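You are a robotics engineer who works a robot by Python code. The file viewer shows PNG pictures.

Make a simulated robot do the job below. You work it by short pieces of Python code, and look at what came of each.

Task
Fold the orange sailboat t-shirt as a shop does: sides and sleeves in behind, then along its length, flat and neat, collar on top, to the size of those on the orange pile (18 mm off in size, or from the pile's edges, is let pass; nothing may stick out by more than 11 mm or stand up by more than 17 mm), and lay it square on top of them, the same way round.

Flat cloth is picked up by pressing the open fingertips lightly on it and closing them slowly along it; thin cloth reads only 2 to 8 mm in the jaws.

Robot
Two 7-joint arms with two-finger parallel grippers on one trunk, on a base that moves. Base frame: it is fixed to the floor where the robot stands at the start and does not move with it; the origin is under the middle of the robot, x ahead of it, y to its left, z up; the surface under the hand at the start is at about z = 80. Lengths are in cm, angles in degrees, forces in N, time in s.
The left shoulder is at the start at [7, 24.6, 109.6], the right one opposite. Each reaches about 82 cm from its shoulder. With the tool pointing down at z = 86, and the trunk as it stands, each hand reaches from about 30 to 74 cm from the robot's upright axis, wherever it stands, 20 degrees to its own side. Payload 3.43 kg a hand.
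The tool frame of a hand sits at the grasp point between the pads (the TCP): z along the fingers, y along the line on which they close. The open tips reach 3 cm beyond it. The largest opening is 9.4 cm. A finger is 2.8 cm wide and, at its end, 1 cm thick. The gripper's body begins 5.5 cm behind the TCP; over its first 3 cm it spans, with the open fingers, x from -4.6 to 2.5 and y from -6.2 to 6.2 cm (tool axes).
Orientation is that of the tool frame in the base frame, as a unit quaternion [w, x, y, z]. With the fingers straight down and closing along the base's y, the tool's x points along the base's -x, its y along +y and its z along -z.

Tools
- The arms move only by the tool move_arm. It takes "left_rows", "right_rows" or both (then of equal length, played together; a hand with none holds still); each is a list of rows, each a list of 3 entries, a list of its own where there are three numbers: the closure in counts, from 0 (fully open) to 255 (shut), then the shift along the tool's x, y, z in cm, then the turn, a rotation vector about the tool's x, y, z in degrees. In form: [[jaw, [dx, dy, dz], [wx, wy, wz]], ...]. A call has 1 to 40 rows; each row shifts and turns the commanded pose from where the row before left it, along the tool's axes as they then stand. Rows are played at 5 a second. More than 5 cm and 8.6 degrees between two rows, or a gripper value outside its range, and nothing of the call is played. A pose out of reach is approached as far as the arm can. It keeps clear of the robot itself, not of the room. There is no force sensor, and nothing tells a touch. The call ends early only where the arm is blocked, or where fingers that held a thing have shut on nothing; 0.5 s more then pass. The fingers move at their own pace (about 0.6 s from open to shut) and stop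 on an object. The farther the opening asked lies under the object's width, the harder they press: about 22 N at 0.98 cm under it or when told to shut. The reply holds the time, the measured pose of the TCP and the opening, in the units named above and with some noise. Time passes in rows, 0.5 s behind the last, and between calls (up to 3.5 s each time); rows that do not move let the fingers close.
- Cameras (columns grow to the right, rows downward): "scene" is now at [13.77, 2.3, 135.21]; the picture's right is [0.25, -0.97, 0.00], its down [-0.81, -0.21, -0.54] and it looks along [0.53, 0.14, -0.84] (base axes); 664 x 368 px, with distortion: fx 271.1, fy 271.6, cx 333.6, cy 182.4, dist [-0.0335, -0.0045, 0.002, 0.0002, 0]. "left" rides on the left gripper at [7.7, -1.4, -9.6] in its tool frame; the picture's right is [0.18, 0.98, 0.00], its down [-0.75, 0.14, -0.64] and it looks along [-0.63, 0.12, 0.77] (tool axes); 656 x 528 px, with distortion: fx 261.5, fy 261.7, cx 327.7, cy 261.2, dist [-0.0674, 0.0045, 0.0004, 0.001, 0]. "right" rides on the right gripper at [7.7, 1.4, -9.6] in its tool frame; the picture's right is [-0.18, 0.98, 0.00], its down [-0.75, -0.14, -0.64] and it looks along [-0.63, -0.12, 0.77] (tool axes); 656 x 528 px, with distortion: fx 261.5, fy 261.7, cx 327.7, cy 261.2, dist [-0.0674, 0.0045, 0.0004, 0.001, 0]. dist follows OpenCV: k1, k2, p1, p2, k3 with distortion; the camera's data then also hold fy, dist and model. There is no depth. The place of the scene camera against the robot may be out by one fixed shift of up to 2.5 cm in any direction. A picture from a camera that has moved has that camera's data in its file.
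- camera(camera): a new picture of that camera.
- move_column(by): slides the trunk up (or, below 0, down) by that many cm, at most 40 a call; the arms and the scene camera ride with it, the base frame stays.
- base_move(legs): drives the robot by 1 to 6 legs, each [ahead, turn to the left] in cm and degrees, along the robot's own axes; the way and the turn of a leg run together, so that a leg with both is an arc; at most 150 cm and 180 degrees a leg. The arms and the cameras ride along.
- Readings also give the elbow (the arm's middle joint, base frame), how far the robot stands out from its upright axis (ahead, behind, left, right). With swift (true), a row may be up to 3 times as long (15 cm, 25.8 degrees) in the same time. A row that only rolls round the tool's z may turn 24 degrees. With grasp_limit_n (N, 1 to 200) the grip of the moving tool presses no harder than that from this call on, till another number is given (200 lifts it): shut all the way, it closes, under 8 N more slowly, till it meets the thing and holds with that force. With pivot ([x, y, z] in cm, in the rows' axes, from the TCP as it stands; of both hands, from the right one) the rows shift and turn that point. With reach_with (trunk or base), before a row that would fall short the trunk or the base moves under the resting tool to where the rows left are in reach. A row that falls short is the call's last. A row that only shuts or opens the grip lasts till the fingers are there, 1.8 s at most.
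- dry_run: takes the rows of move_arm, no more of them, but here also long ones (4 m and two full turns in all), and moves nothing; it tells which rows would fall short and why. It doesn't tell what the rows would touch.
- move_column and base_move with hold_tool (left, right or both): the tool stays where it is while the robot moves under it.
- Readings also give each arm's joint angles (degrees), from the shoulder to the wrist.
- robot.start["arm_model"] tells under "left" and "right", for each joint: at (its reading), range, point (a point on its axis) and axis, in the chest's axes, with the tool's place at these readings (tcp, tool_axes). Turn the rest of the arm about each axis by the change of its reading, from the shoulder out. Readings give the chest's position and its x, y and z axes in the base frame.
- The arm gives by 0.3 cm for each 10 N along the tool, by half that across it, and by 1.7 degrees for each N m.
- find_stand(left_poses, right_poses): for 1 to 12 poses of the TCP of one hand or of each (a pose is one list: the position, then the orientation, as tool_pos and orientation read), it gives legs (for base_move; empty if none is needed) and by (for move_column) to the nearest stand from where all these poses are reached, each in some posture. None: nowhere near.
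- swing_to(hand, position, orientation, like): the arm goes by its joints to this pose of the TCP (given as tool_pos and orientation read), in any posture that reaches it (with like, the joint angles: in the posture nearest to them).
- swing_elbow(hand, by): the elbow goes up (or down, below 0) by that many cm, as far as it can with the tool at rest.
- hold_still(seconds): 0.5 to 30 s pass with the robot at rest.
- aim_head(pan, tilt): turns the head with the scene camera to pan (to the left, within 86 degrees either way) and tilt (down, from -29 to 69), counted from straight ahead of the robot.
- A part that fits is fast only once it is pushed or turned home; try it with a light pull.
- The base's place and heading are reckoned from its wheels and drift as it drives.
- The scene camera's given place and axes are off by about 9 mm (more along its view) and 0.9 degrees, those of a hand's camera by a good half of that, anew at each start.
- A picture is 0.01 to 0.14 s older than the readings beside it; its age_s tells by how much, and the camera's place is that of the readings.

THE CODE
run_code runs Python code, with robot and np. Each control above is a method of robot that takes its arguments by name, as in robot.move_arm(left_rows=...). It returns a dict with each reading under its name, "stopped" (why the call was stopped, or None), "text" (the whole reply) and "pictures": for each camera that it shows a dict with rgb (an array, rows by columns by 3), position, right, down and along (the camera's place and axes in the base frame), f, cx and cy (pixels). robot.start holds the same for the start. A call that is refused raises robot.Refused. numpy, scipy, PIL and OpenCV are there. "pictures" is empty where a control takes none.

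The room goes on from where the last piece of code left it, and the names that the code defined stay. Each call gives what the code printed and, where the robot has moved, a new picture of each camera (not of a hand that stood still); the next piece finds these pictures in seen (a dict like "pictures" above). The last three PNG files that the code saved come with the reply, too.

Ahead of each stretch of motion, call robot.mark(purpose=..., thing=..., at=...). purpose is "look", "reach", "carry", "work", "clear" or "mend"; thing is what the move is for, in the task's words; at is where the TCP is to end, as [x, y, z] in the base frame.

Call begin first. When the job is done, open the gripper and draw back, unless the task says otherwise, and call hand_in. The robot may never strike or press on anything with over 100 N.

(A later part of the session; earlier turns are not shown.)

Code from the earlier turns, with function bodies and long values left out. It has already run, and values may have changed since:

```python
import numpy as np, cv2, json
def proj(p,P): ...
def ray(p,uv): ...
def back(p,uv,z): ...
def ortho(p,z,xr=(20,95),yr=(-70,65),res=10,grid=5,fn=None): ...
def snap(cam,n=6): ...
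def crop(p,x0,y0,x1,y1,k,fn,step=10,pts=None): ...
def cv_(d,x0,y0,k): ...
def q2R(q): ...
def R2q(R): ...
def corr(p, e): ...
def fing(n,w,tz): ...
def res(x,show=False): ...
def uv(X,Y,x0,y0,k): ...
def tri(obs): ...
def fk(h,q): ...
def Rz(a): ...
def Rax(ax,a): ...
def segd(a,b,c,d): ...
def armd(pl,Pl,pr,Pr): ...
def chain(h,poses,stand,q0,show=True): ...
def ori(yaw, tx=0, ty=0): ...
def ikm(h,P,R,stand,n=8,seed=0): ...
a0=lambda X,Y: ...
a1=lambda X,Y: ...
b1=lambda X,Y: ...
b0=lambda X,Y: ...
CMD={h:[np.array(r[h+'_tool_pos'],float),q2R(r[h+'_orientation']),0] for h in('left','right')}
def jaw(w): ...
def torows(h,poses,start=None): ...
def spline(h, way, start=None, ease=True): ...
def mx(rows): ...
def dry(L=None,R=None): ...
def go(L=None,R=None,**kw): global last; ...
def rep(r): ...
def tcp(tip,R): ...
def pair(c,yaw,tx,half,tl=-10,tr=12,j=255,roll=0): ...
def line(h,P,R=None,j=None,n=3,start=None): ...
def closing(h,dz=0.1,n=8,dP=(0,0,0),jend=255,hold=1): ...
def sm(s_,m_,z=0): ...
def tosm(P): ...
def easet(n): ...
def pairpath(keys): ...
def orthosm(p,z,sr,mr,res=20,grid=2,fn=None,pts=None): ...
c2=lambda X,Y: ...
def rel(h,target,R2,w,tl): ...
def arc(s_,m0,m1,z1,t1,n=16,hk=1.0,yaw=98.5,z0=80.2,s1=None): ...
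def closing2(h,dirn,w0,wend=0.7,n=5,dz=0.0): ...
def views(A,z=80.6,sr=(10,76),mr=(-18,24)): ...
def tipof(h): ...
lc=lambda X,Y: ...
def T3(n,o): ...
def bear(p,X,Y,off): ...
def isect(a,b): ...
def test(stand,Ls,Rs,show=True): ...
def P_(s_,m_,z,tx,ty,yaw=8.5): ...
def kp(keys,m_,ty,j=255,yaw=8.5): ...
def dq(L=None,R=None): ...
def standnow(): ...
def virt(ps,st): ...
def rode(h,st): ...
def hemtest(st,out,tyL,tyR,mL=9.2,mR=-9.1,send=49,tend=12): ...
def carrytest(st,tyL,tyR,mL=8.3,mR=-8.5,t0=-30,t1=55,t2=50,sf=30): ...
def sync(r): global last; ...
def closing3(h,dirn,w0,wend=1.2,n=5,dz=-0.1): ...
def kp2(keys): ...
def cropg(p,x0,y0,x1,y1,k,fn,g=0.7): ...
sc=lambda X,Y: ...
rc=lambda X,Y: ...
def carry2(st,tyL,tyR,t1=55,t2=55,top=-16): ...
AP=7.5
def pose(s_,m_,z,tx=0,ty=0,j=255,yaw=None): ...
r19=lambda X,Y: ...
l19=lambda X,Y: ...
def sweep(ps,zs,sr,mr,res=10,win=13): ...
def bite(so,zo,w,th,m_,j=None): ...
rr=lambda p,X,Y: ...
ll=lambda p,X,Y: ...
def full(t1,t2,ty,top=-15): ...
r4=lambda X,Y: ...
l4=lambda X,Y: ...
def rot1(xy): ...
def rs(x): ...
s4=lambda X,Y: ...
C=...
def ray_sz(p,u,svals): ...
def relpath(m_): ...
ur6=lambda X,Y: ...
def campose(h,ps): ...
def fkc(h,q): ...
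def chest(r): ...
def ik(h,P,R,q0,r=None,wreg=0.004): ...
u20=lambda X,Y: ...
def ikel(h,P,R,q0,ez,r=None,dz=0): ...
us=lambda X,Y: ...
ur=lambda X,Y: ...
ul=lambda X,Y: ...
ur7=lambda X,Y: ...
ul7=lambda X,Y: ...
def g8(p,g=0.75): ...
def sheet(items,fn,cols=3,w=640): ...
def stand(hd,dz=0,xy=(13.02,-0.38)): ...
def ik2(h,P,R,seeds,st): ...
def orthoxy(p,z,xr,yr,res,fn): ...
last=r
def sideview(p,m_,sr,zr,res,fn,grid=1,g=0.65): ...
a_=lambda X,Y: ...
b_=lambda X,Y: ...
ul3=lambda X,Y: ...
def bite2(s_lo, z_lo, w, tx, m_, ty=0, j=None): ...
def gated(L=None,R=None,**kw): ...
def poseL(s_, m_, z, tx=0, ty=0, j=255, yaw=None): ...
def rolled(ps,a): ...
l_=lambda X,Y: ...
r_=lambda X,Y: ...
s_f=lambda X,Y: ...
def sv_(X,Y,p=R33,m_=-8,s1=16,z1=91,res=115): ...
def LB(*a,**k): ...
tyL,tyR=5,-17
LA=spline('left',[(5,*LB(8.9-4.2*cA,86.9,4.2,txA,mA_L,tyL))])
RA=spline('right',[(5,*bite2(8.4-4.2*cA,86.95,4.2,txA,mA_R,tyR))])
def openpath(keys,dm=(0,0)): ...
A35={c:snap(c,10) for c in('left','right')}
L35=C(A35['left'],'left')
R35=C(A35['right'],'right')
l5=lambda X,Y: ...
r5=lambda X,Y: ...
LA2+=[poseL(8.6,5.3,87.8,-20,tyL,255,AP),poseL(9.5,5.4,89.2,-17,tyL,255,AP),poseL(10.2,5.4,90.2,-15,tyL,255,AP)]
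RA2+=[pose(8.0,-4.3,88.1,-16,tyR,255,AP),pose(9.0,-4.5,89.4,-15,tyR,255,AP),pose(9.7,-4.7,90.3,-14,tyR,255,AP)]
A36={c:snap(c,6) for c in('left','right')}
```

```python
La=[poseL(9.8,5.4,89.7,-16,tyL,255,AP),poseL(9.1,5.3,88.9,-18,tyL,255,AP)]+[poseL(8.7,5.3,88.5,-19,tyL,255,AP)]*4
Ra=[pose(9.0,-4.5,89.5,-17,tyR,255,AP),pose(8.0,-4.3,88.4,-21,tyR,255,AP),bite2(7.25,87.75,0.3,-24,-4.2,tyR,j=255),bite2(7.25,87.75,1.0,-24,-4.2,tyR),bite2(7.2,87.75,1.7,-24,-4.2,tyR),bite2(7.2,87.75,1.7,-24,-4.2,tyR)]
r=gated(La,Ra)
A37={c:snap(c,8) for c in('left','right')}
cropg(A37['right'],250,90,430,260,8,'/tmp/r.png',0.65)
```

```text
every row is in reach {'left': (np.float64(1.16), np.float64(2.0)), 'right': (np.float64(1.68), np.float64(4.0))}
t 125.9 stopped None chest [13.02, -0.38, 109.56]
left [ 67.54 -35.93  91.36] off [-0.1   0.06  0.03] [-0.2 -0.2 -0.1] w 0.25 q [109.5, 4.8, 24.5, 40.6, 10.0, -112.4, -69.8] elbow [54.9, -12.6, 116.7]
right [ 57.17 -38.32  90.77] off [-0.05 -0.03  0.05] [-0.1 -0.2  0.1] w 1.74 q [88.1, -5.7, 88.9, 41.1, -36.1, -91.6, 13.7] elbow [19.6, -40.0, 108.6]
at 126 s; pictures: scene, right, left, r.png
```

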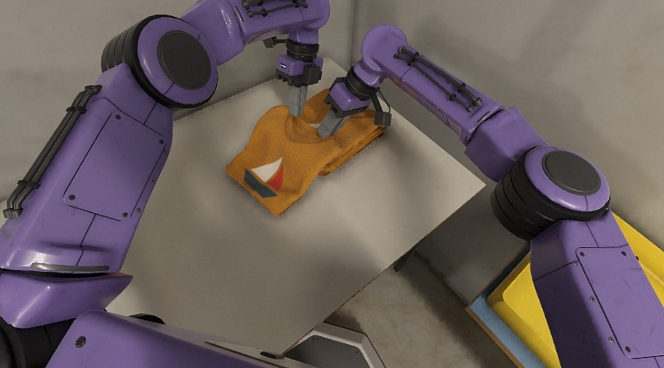

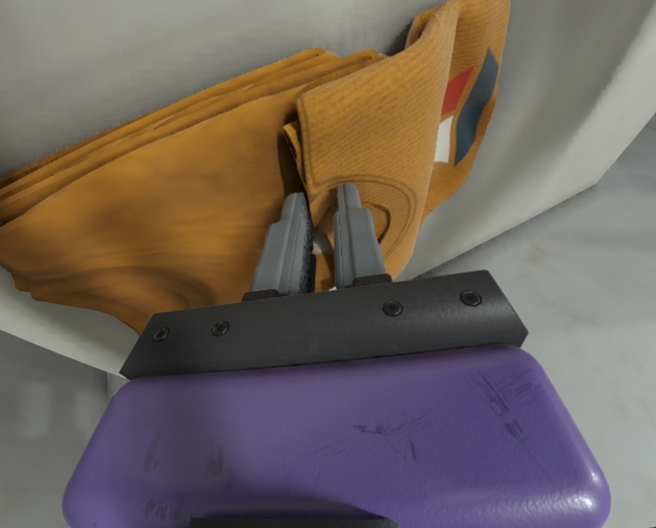

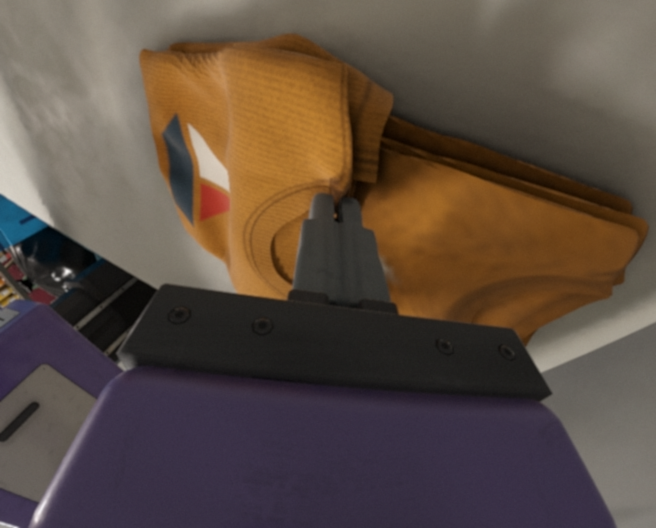

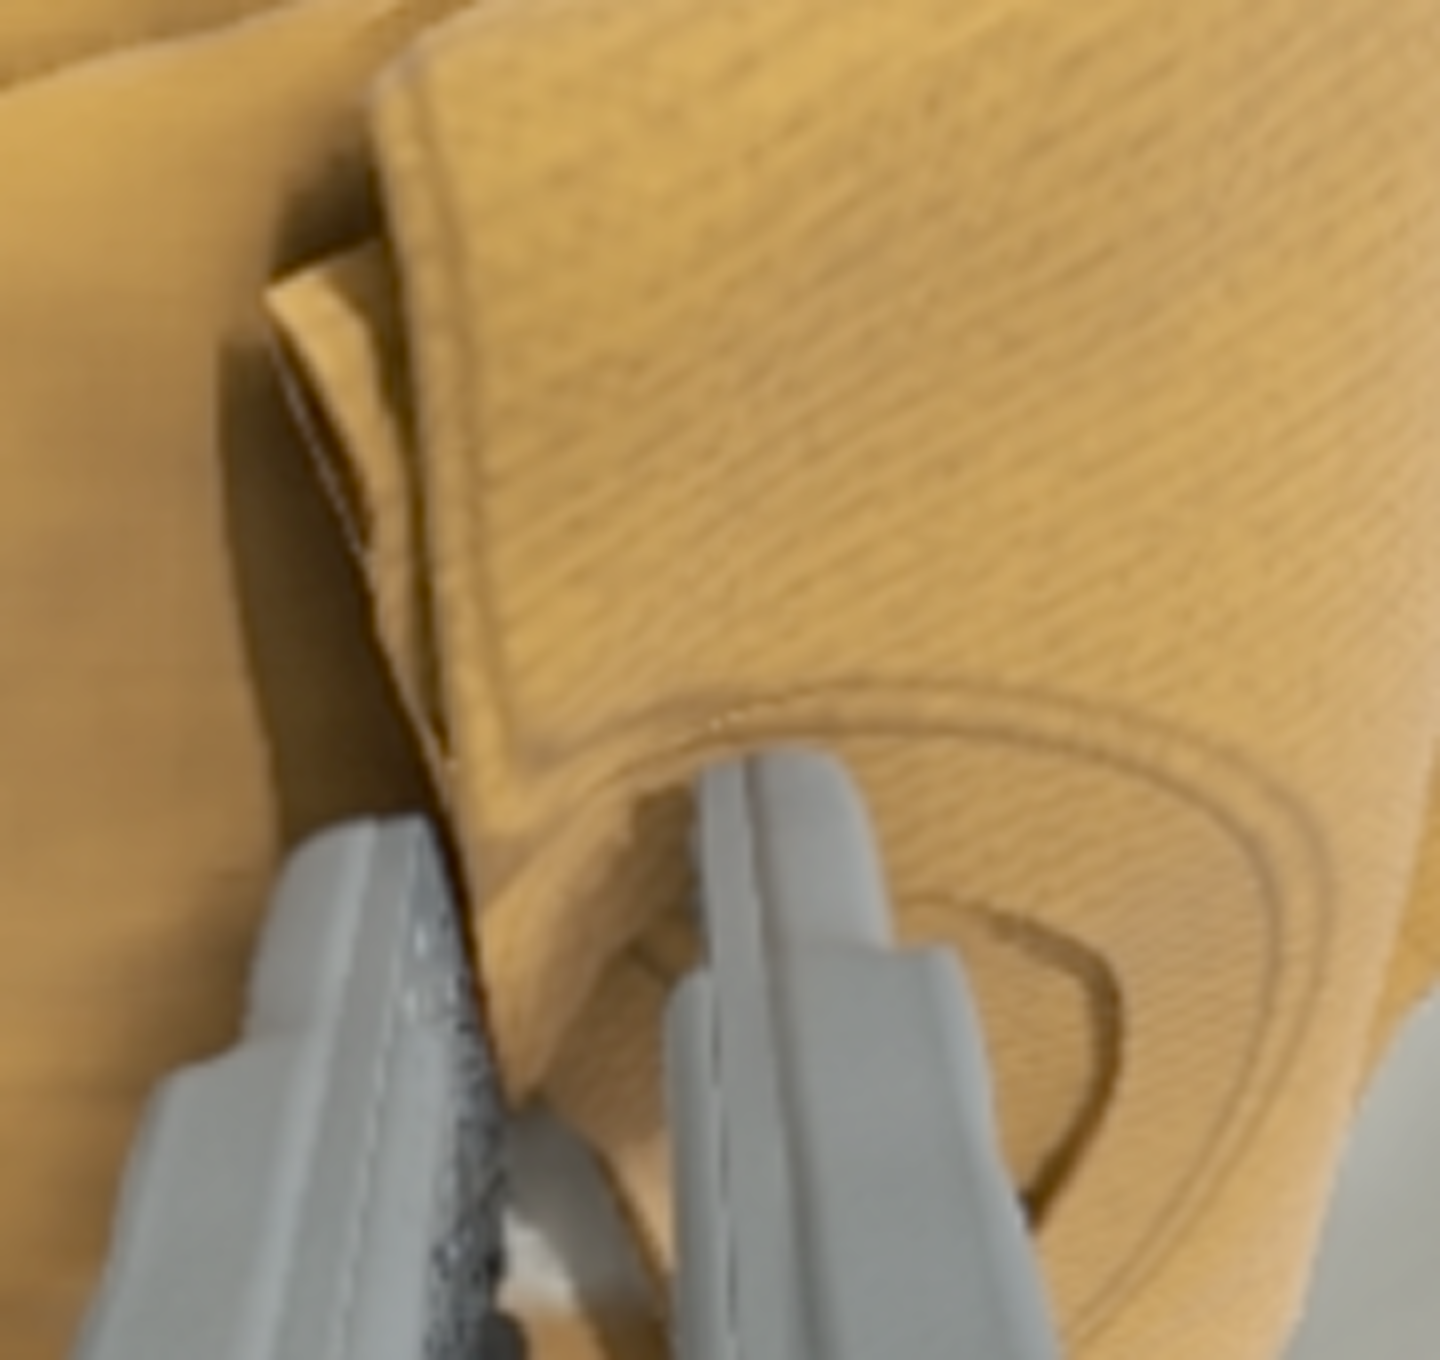

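```python
R37=C(A37['right'],'right'); L37=C(A37['left'],'left')
P,R,j=CMD['right']; P=np.array(last['right_tool_pos']); w=last['right_width']
for nm,u in [('tip',(515,1105)),('rib base',(475,915)),('hem edge',(445,770)),('hem edge2',(385,620))]:
    d=ray(R37,uv(*u,250,90,8))[0]; o=R37['position']
    out=[]
    for xx in (2.5,1.5,0.75,0,-.75):
        t=(xx-(o-P)@R[:,0])/(d@R[:,0]); Q=o+t*d; q=R.T@(Q-P); out.append((xx,round(q[1]+w/2,2),round(3-q[2],2),round(Q[2],2)))
    print(nm,'(x, off outer pad, above tip, z)',out)
cropg(snap('scene',10),270,95,350,150,18,'/tmp/s.png',0.7)
cropg(A37['left'],270,120,430,310,7,'/tmp/l.png',0.5)
```

```text
tip (x, off outer pad, above tip, z) [(2.5, np.float64(1.01), np.float64(5.47), np.float64(92.32)), (1.5, np.float64(0.73), np.float64(3.9), np.float64(91.1)), (0.75, np.float64(0.51), np.float64(2.72), np.float64(90.18)), (0, np.float64(0.3), np.float64(1.54), np.float64(89.26)), (-0.75, np.float64(0.09), np.float64(0.35), np.float64(88.34))]
rib base (x, off outer pad, above tip, z) [(2.5, np.float64(0.74), np.float64(3.69), np.float64(90.65)), (1.5, np.float64(0.4), np.float64(1.74), np.float64(89.08)), (0.75, np.float64(0.14), np.float64(0.28), np.float64(87.9)), (0, np.float64(-0.11), np.float64(-1.18), np.float64(86.72)), (-0.75, np.float64(-0.37), np.float64(-2.64), np.float64(85.54))]
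hem edge (x, off outer pad, above tip, z) [(2.5, np.float64(0.47), np.float64(1.89), np.float64(88.97)), (1.5, np.float64(0.07), np.float64(-0.43), np.float64(87.05)), (0.75, np.float64(-0.23), np.float64(-2.17), np.float64(85.61)), (0, np.float64(-0.53), np.float64(-3.91), np.float64(84.16)), (-0.75, np.float64(-0.82), np.float64(-5.65), np.float64(82.72))]
hem edge2 (x, off outer pad, above tip, z) [(2.5, np.float64(-0.11), np.float64(-0.69), np.float64(86.48)), (1.5, np.float64(-0.63), np.float64(-3.55), np.float64(84.04)), (0.75, np.float64(-1.02), np.float64(-5.7), np.float64(82.2)), (0, np.float64(-1.41), np.float64(-7.84), np.float64(80.37)), (-0.75, np.float64(-1.8), np.float64(-9.99), np.float64(78.54))]
at 126 s; pictures: s.png, l.png
```

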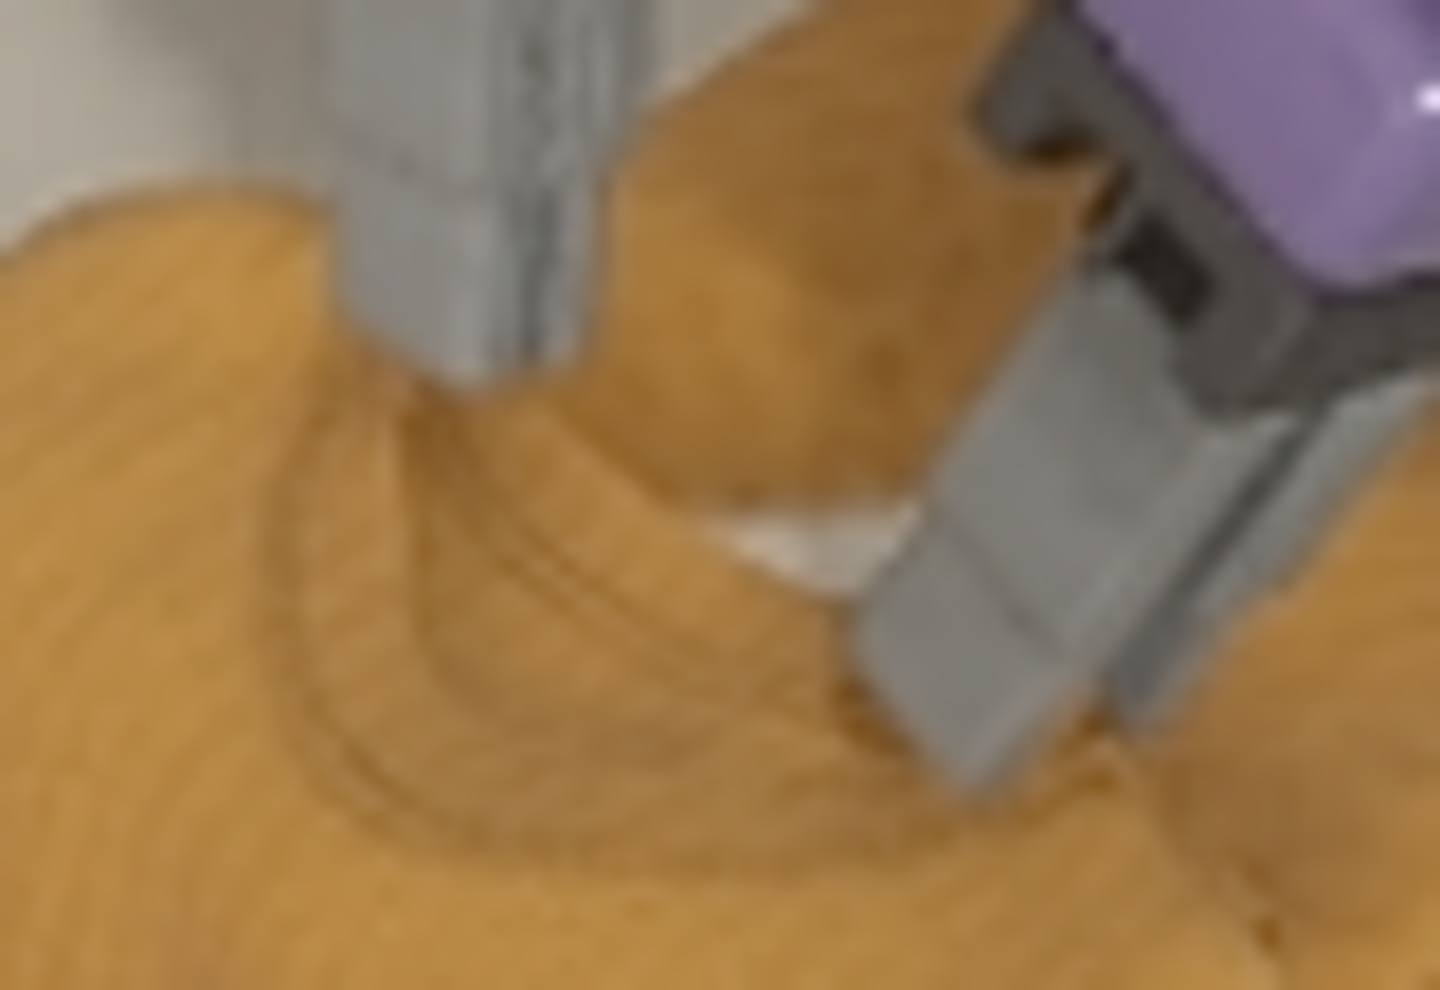

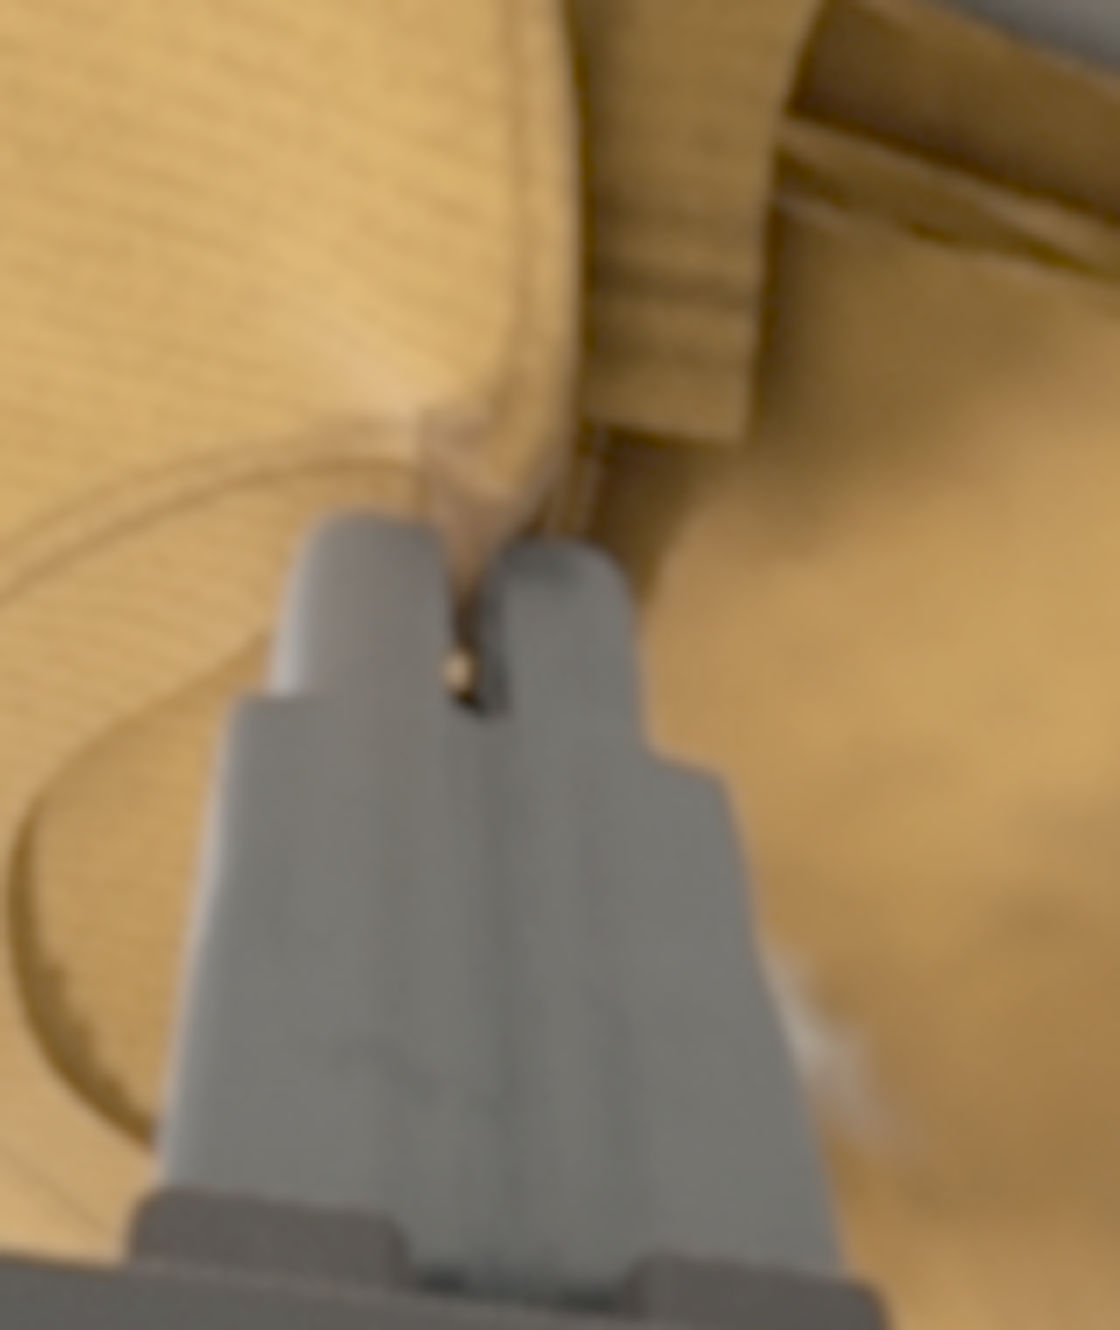

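```python
A38={c:C(snap(c,6),c) for c in('scene','left','right')}
sheet([(38,'left'),(38,'right')],'/tmp/a.png',cols=2,w=950)
cropg(A38['scene'],200,60,600,340,4,'/tmp/b.png')
for c in A38: print(c,tosm(A38[c]['position']).round(1),A38[c]['position'][2].round(1))
print(last['text'])
```

```text
scene [ 38.1 -35.2] 133.9
left [ 6.4 13.2] 100.4
right [  5.1 -15. ] 98.2
time: 125.9
left_tool_pos: [67.54, -35.93, 91.36]
left_orientation: [-0.16, 0.983, 0.071, -0.052]
left_width: 0.25
left_joint angles: [109.5, 4.8, 24.5, 40.6, 10.0, -112.4, -69.8]
left_elbow: [54.9, -12.6, 116.7]
right_tool_pos: [57.17, -38.32, 90.77]
right_orientation: [0.132, -0.034, 0.967, 0.214]
right_width: 1.74
right_joint angles: [88.1, -5.7, 88.9, 41.1, -36.1, -91.6, 13.7]
right_elbow: [19.6, -40.0, 108.6]
left joints allow a turn about the tool's z of: [120.0, -260.0]
right joints allow a turn about the tool's z of: [170.0, -190.0]
trunk travel left (down, up): [-67.5, 16.5]
robot x, y, heading: [13.23, -0.12, -52.5]
stands out: [74.0, 27.0, 33.0, 31.0]
chest position: [13.02, -0.38, 109.56]
chest axes: [[0.6071, -0.7946, -0.0001], [0.7946, 0.6071, -0.0001], [0.0001, -0.0001, 1.0]]
head pan, tilt: [14.7, 57.1]
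at 126 s; pictures: a.png, b.png
```

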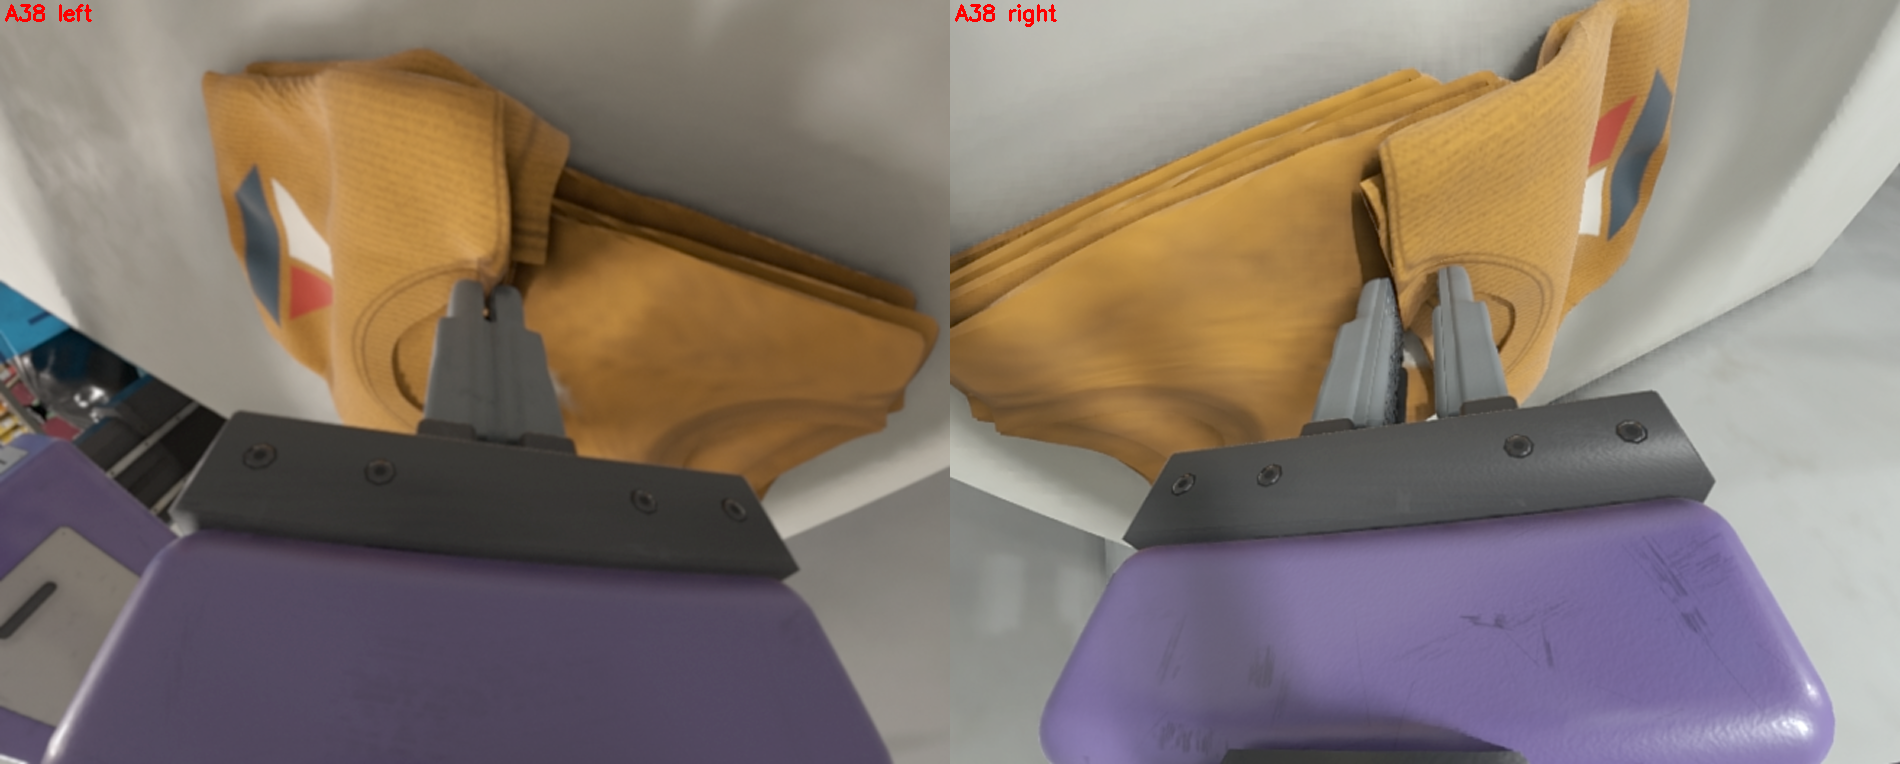

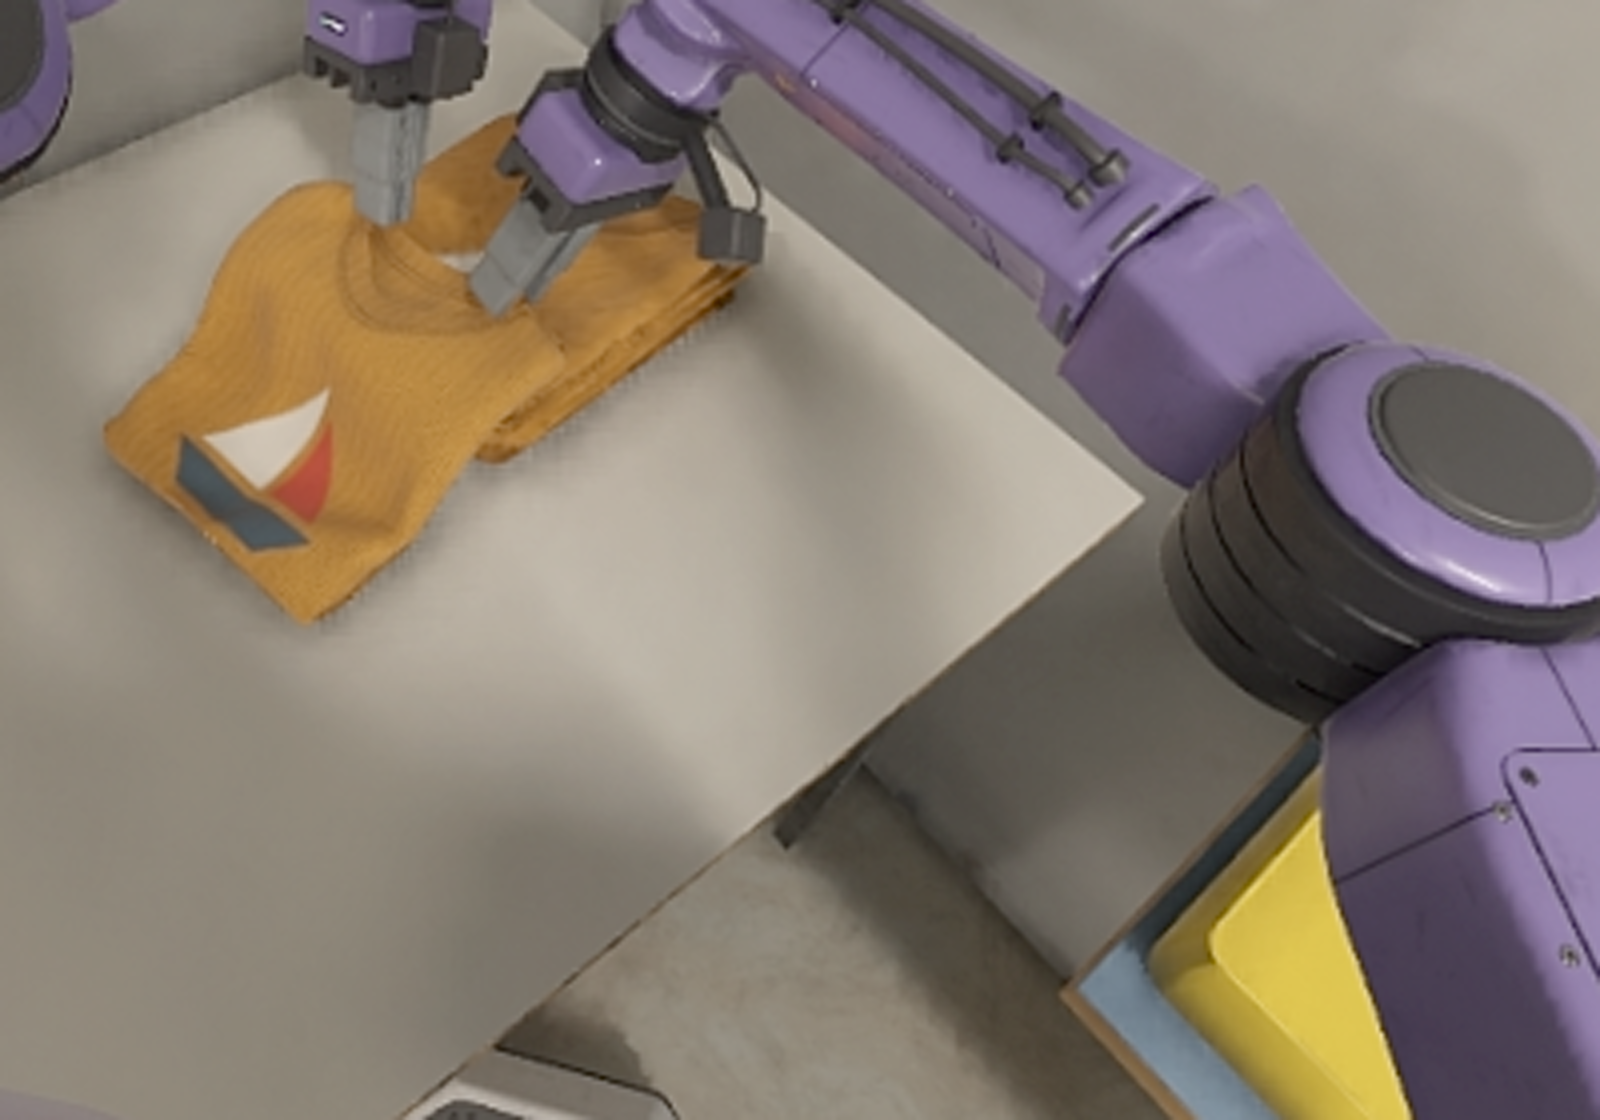

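```python
cropg(A38['right'],250,110,400,310,6,'/tmp/a.png',0.6)
cropg(A38['left'],280,120,440,310,6,'/tmp/b.png',0.6)
```

```text
at 126 s; pictures: a.png, b.png
```

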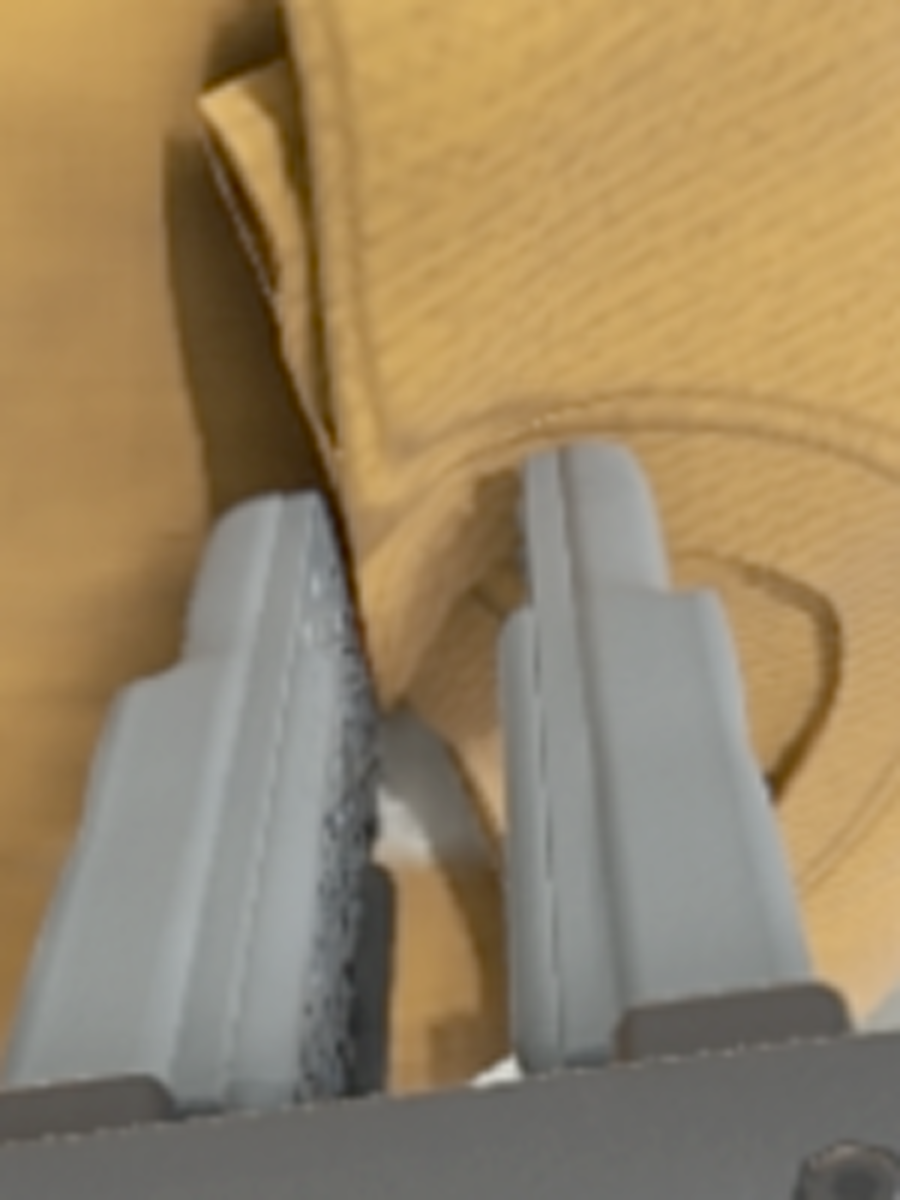

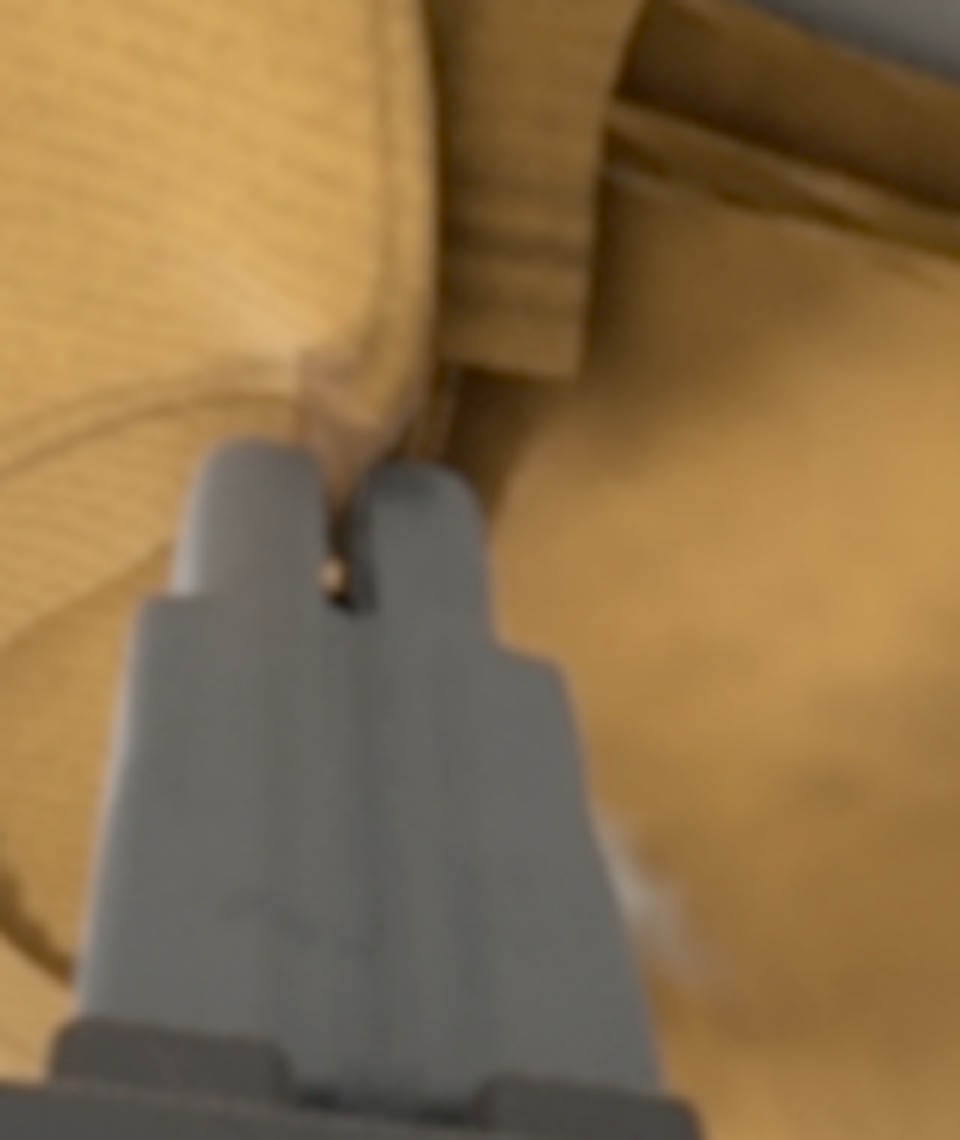

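```python
robot.mark(purpose="mend",thing="orange sailboat t-shirt",at=[float(v) for v in pose(8.6,-4.4,90.3,-16,tyR)[0]])
R=[bite2(7.15,87.85,1.2,-24,-4.2,tyR),bite2(7.15,87.9,0.7,-24,-4.2,tyR),bite2(7.15,87.92,0.25,-24,-4.2,tyR,255),bite2(7.15,87.92,0.25,-24,-4.2,tyR,255),bite2(7.15,87.92,0.25,-24,-4.2,tyR,255)]
L=[tuple(CMD['left'])]*len(R)
R2=spline('right',[(4,*pose(8.8,-4.5,90.4,-16,tyR))],start=R[-1])
L2=spline('left',[(4,*poseL(9.5,5.3,90.4,-15,tyL))])
r=gated(L+L2,R+R2)
A39={c:C(snap(c,6),c) for c in('scene','left','right')}
sheet([(39,'left'),(39,'right')],'/tmp/a.png',cols=2,w=950)
cropg(A39['right'],220,90,400,310,5,'/tmp/b.png',0.6)
```

```text
every row is in reach {'left': (np.float64(0.81), np.float64(1.47)), 'right': (np.float64(1.18), np.float64(2.94))}
t 128.1 stopped None chest [13.01, -0.36, 109.54]
left [ 67.44 -34.97  93.38] off [-0.07  0.03  0.09] [-0.2 -0.3 -0.1] w 0.25 q [117.6, 8.7, 24.3, 52.5, 5.9, -103.5, -72.9] elbow [55.6, -10.3, 120.5]
right [ 56.71 -37.13  93.21] off [-0.05  0.01  0.05] [ 0.  -0.2  0. ] w 0.28 q [92.6, -1.7, 87.6, 53.7, -43.4, -87.7, 20.7] elbow [18.2, -41.5, 110.7]
at 128 s; pictures: scene, right, left, a.png, b.png
```

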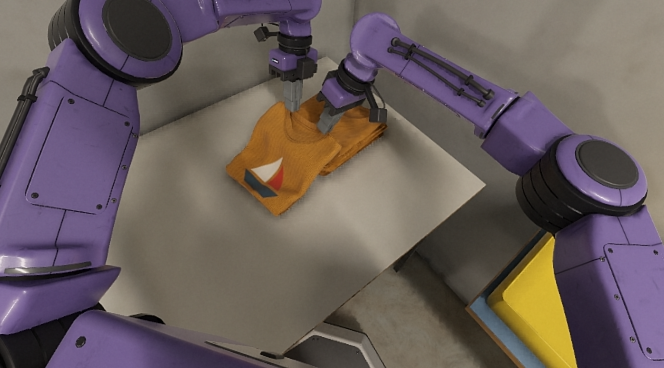

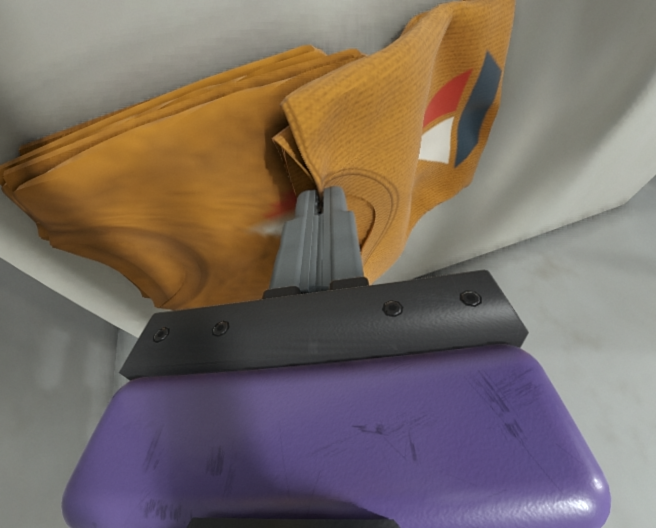

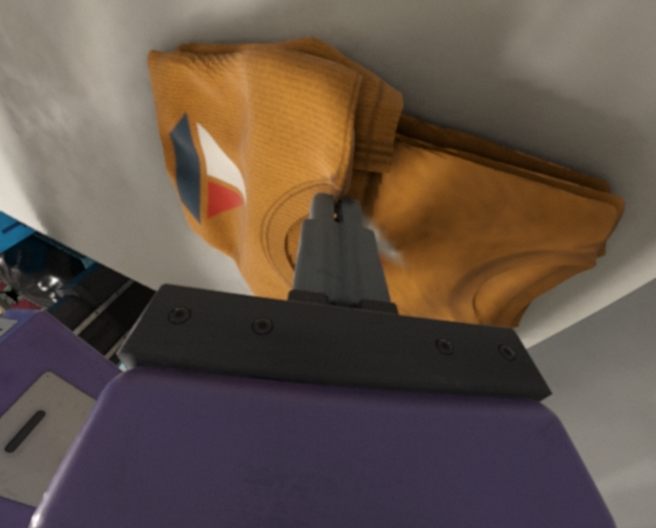

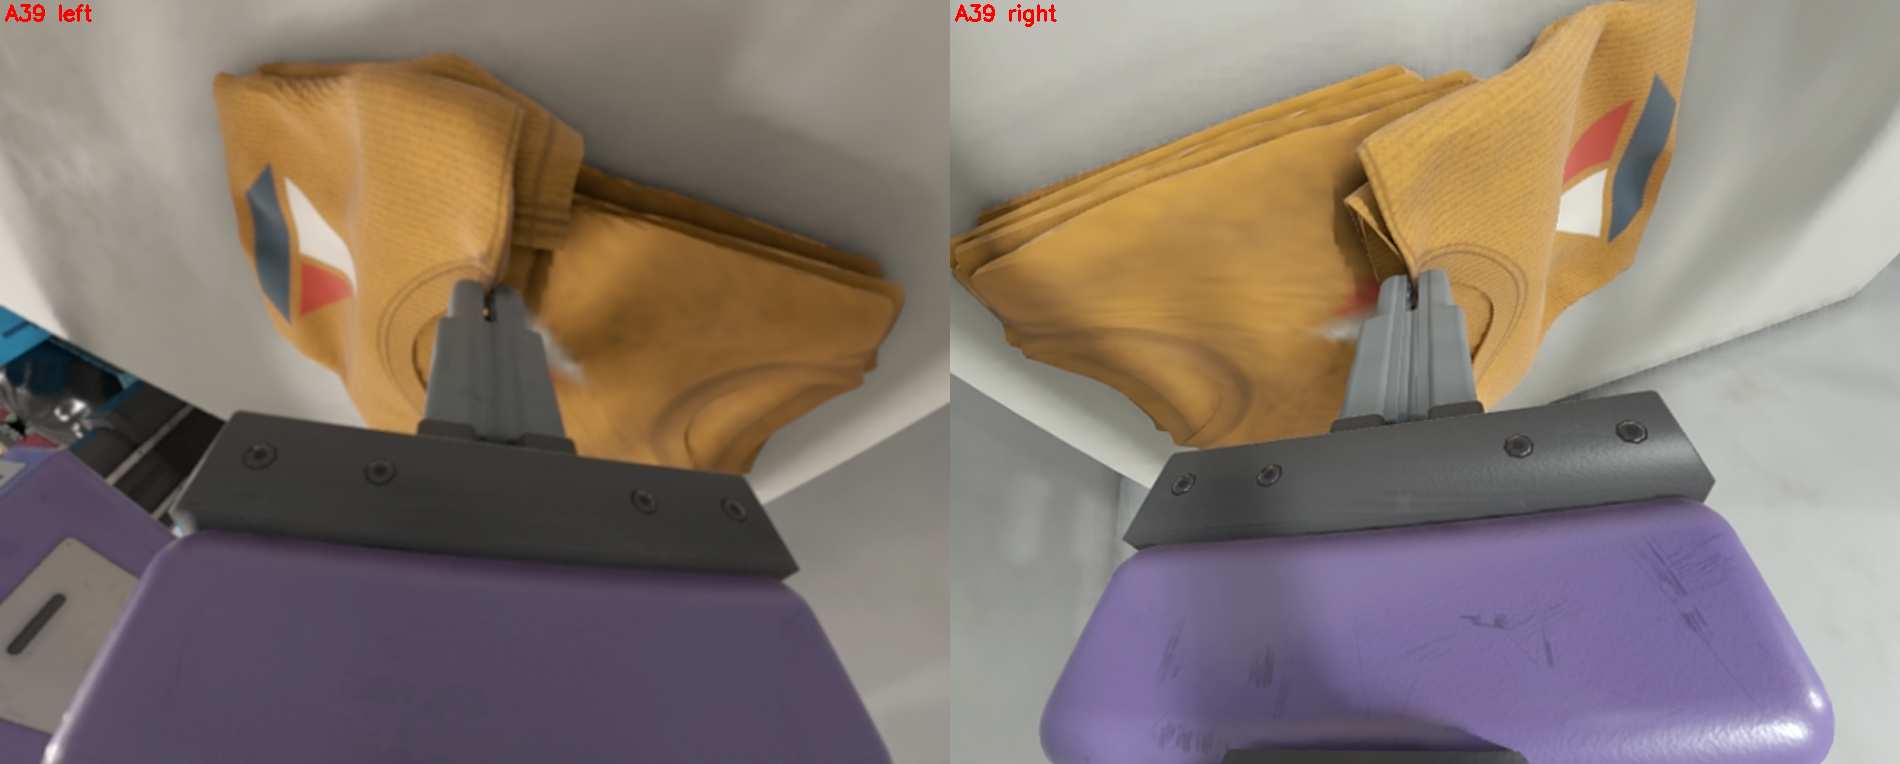

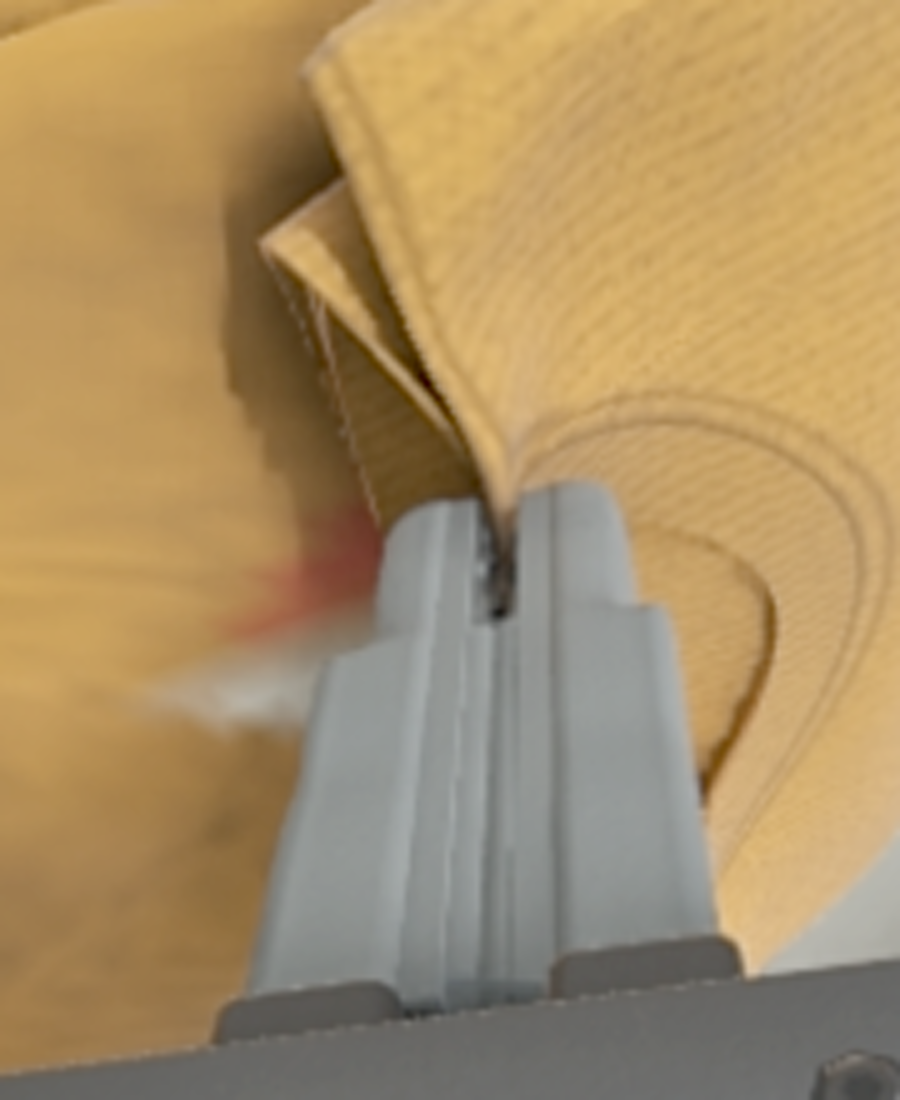

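```python
u38=uv(200,97,250,110,6); u39=uv(262,243,220,90,5)
print(ray_sz(A38['right'],u38,[7,7.3,7.6,8,8.5]))
print(ray_sz(A39['right'],u39,[7,7.3,7.6,8,8.5]))
for z in (86.3,86.8,87.3,88): print(z,tosm(back(A38['right'],[u38],z)[0]).round(2),tosm(back(A39['right'],[u39],z)[0]).round(2))
for X,Y in((350,325),(400,378),(450,430),(380,520),(340,410)):
    u=uv(X,Y,220,90,5); print((X,Y),[ (z,tosm(back(A39['right'],[u],z)[0]).round(1).tolist()) for z in(86.3,87,88,89,90)])
cropg(A39['right'],265,125,335,205,14,'/tmp/a.png',0.5)
cropg(A39['scene'],270,85,370,165,12,'/tmp/b.png',0.6)
cropg(A39['left'],300,70,420,260,6,'/tmp/c.png',0.5)
```

```text
[(7, np.float64(-10.3), np.float64(89.2)), (7.3, np.float64(-9.5), np.float64(87.8)), (7.6, np.float64(-8.8), np.float64(86.4)), (8, np.float64(-7.7), np.float64(84.4)), (8.5, np.float64(-6.5), np.float64(82.0))]
[(7, np.float64(-37.8), np.float64(141.5)), (7.3, np.float64(-21.9), np.float64(112.7)), (7.6, np.float64(-6.1), np.float64(84.0)), (8, np.float64(15.1), np.float64(45.7)), (8.5, np.float64(41.5), np.float64(-2.2))]
86.3 [ 7.61 -8.73] [ 7.58 -7.35]
86.8 [ 7.51 -8.99] [ 7.57 -7.62]
87.3 [ 7.4  -9.26] [ 7.57 -7.9 ]
88 [ 7.26 -9.63] [ 7.56 -8.28]
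(350, 325) [(86.3, [8.2, -6.0]), (87, [8.2, -6.4]), (88, [8.1, -7.1]), (89, [8.1, -7.7]), (90, [8.0, -8.4])]
(400, 378) [(86.3, [8.6, -5.0]), (87, [8.5, -5.5]), (88, [8.5, -6.2]), (89, [8.4, -6.9]), (90, [8.3, -7.6])]
(450, 430) [(86.3, [9.0, -3.9]), (87, [9.0, -4.5]), (88, [8.8, -5.3]), (89, [8.7, -6.1]), (90, [8.6, -6.9])]
(380, 520) [(86.3, [7.7, -2.9]), (87, [7.7, -3.5]), (88, [7.7, -4.4]), (89, [7.7, -5.2]), (90, [7.6, -6.1])]
(340, 410) [(86.3, [7.7, -4.9]), (87, [7.7, -5.4]), (88, [7.7, -6.1]), (89, [7.7, -6.8]), (90, [7.7, -7.5])]
at 128 s; pictures: a.png, b.png, c.png
```

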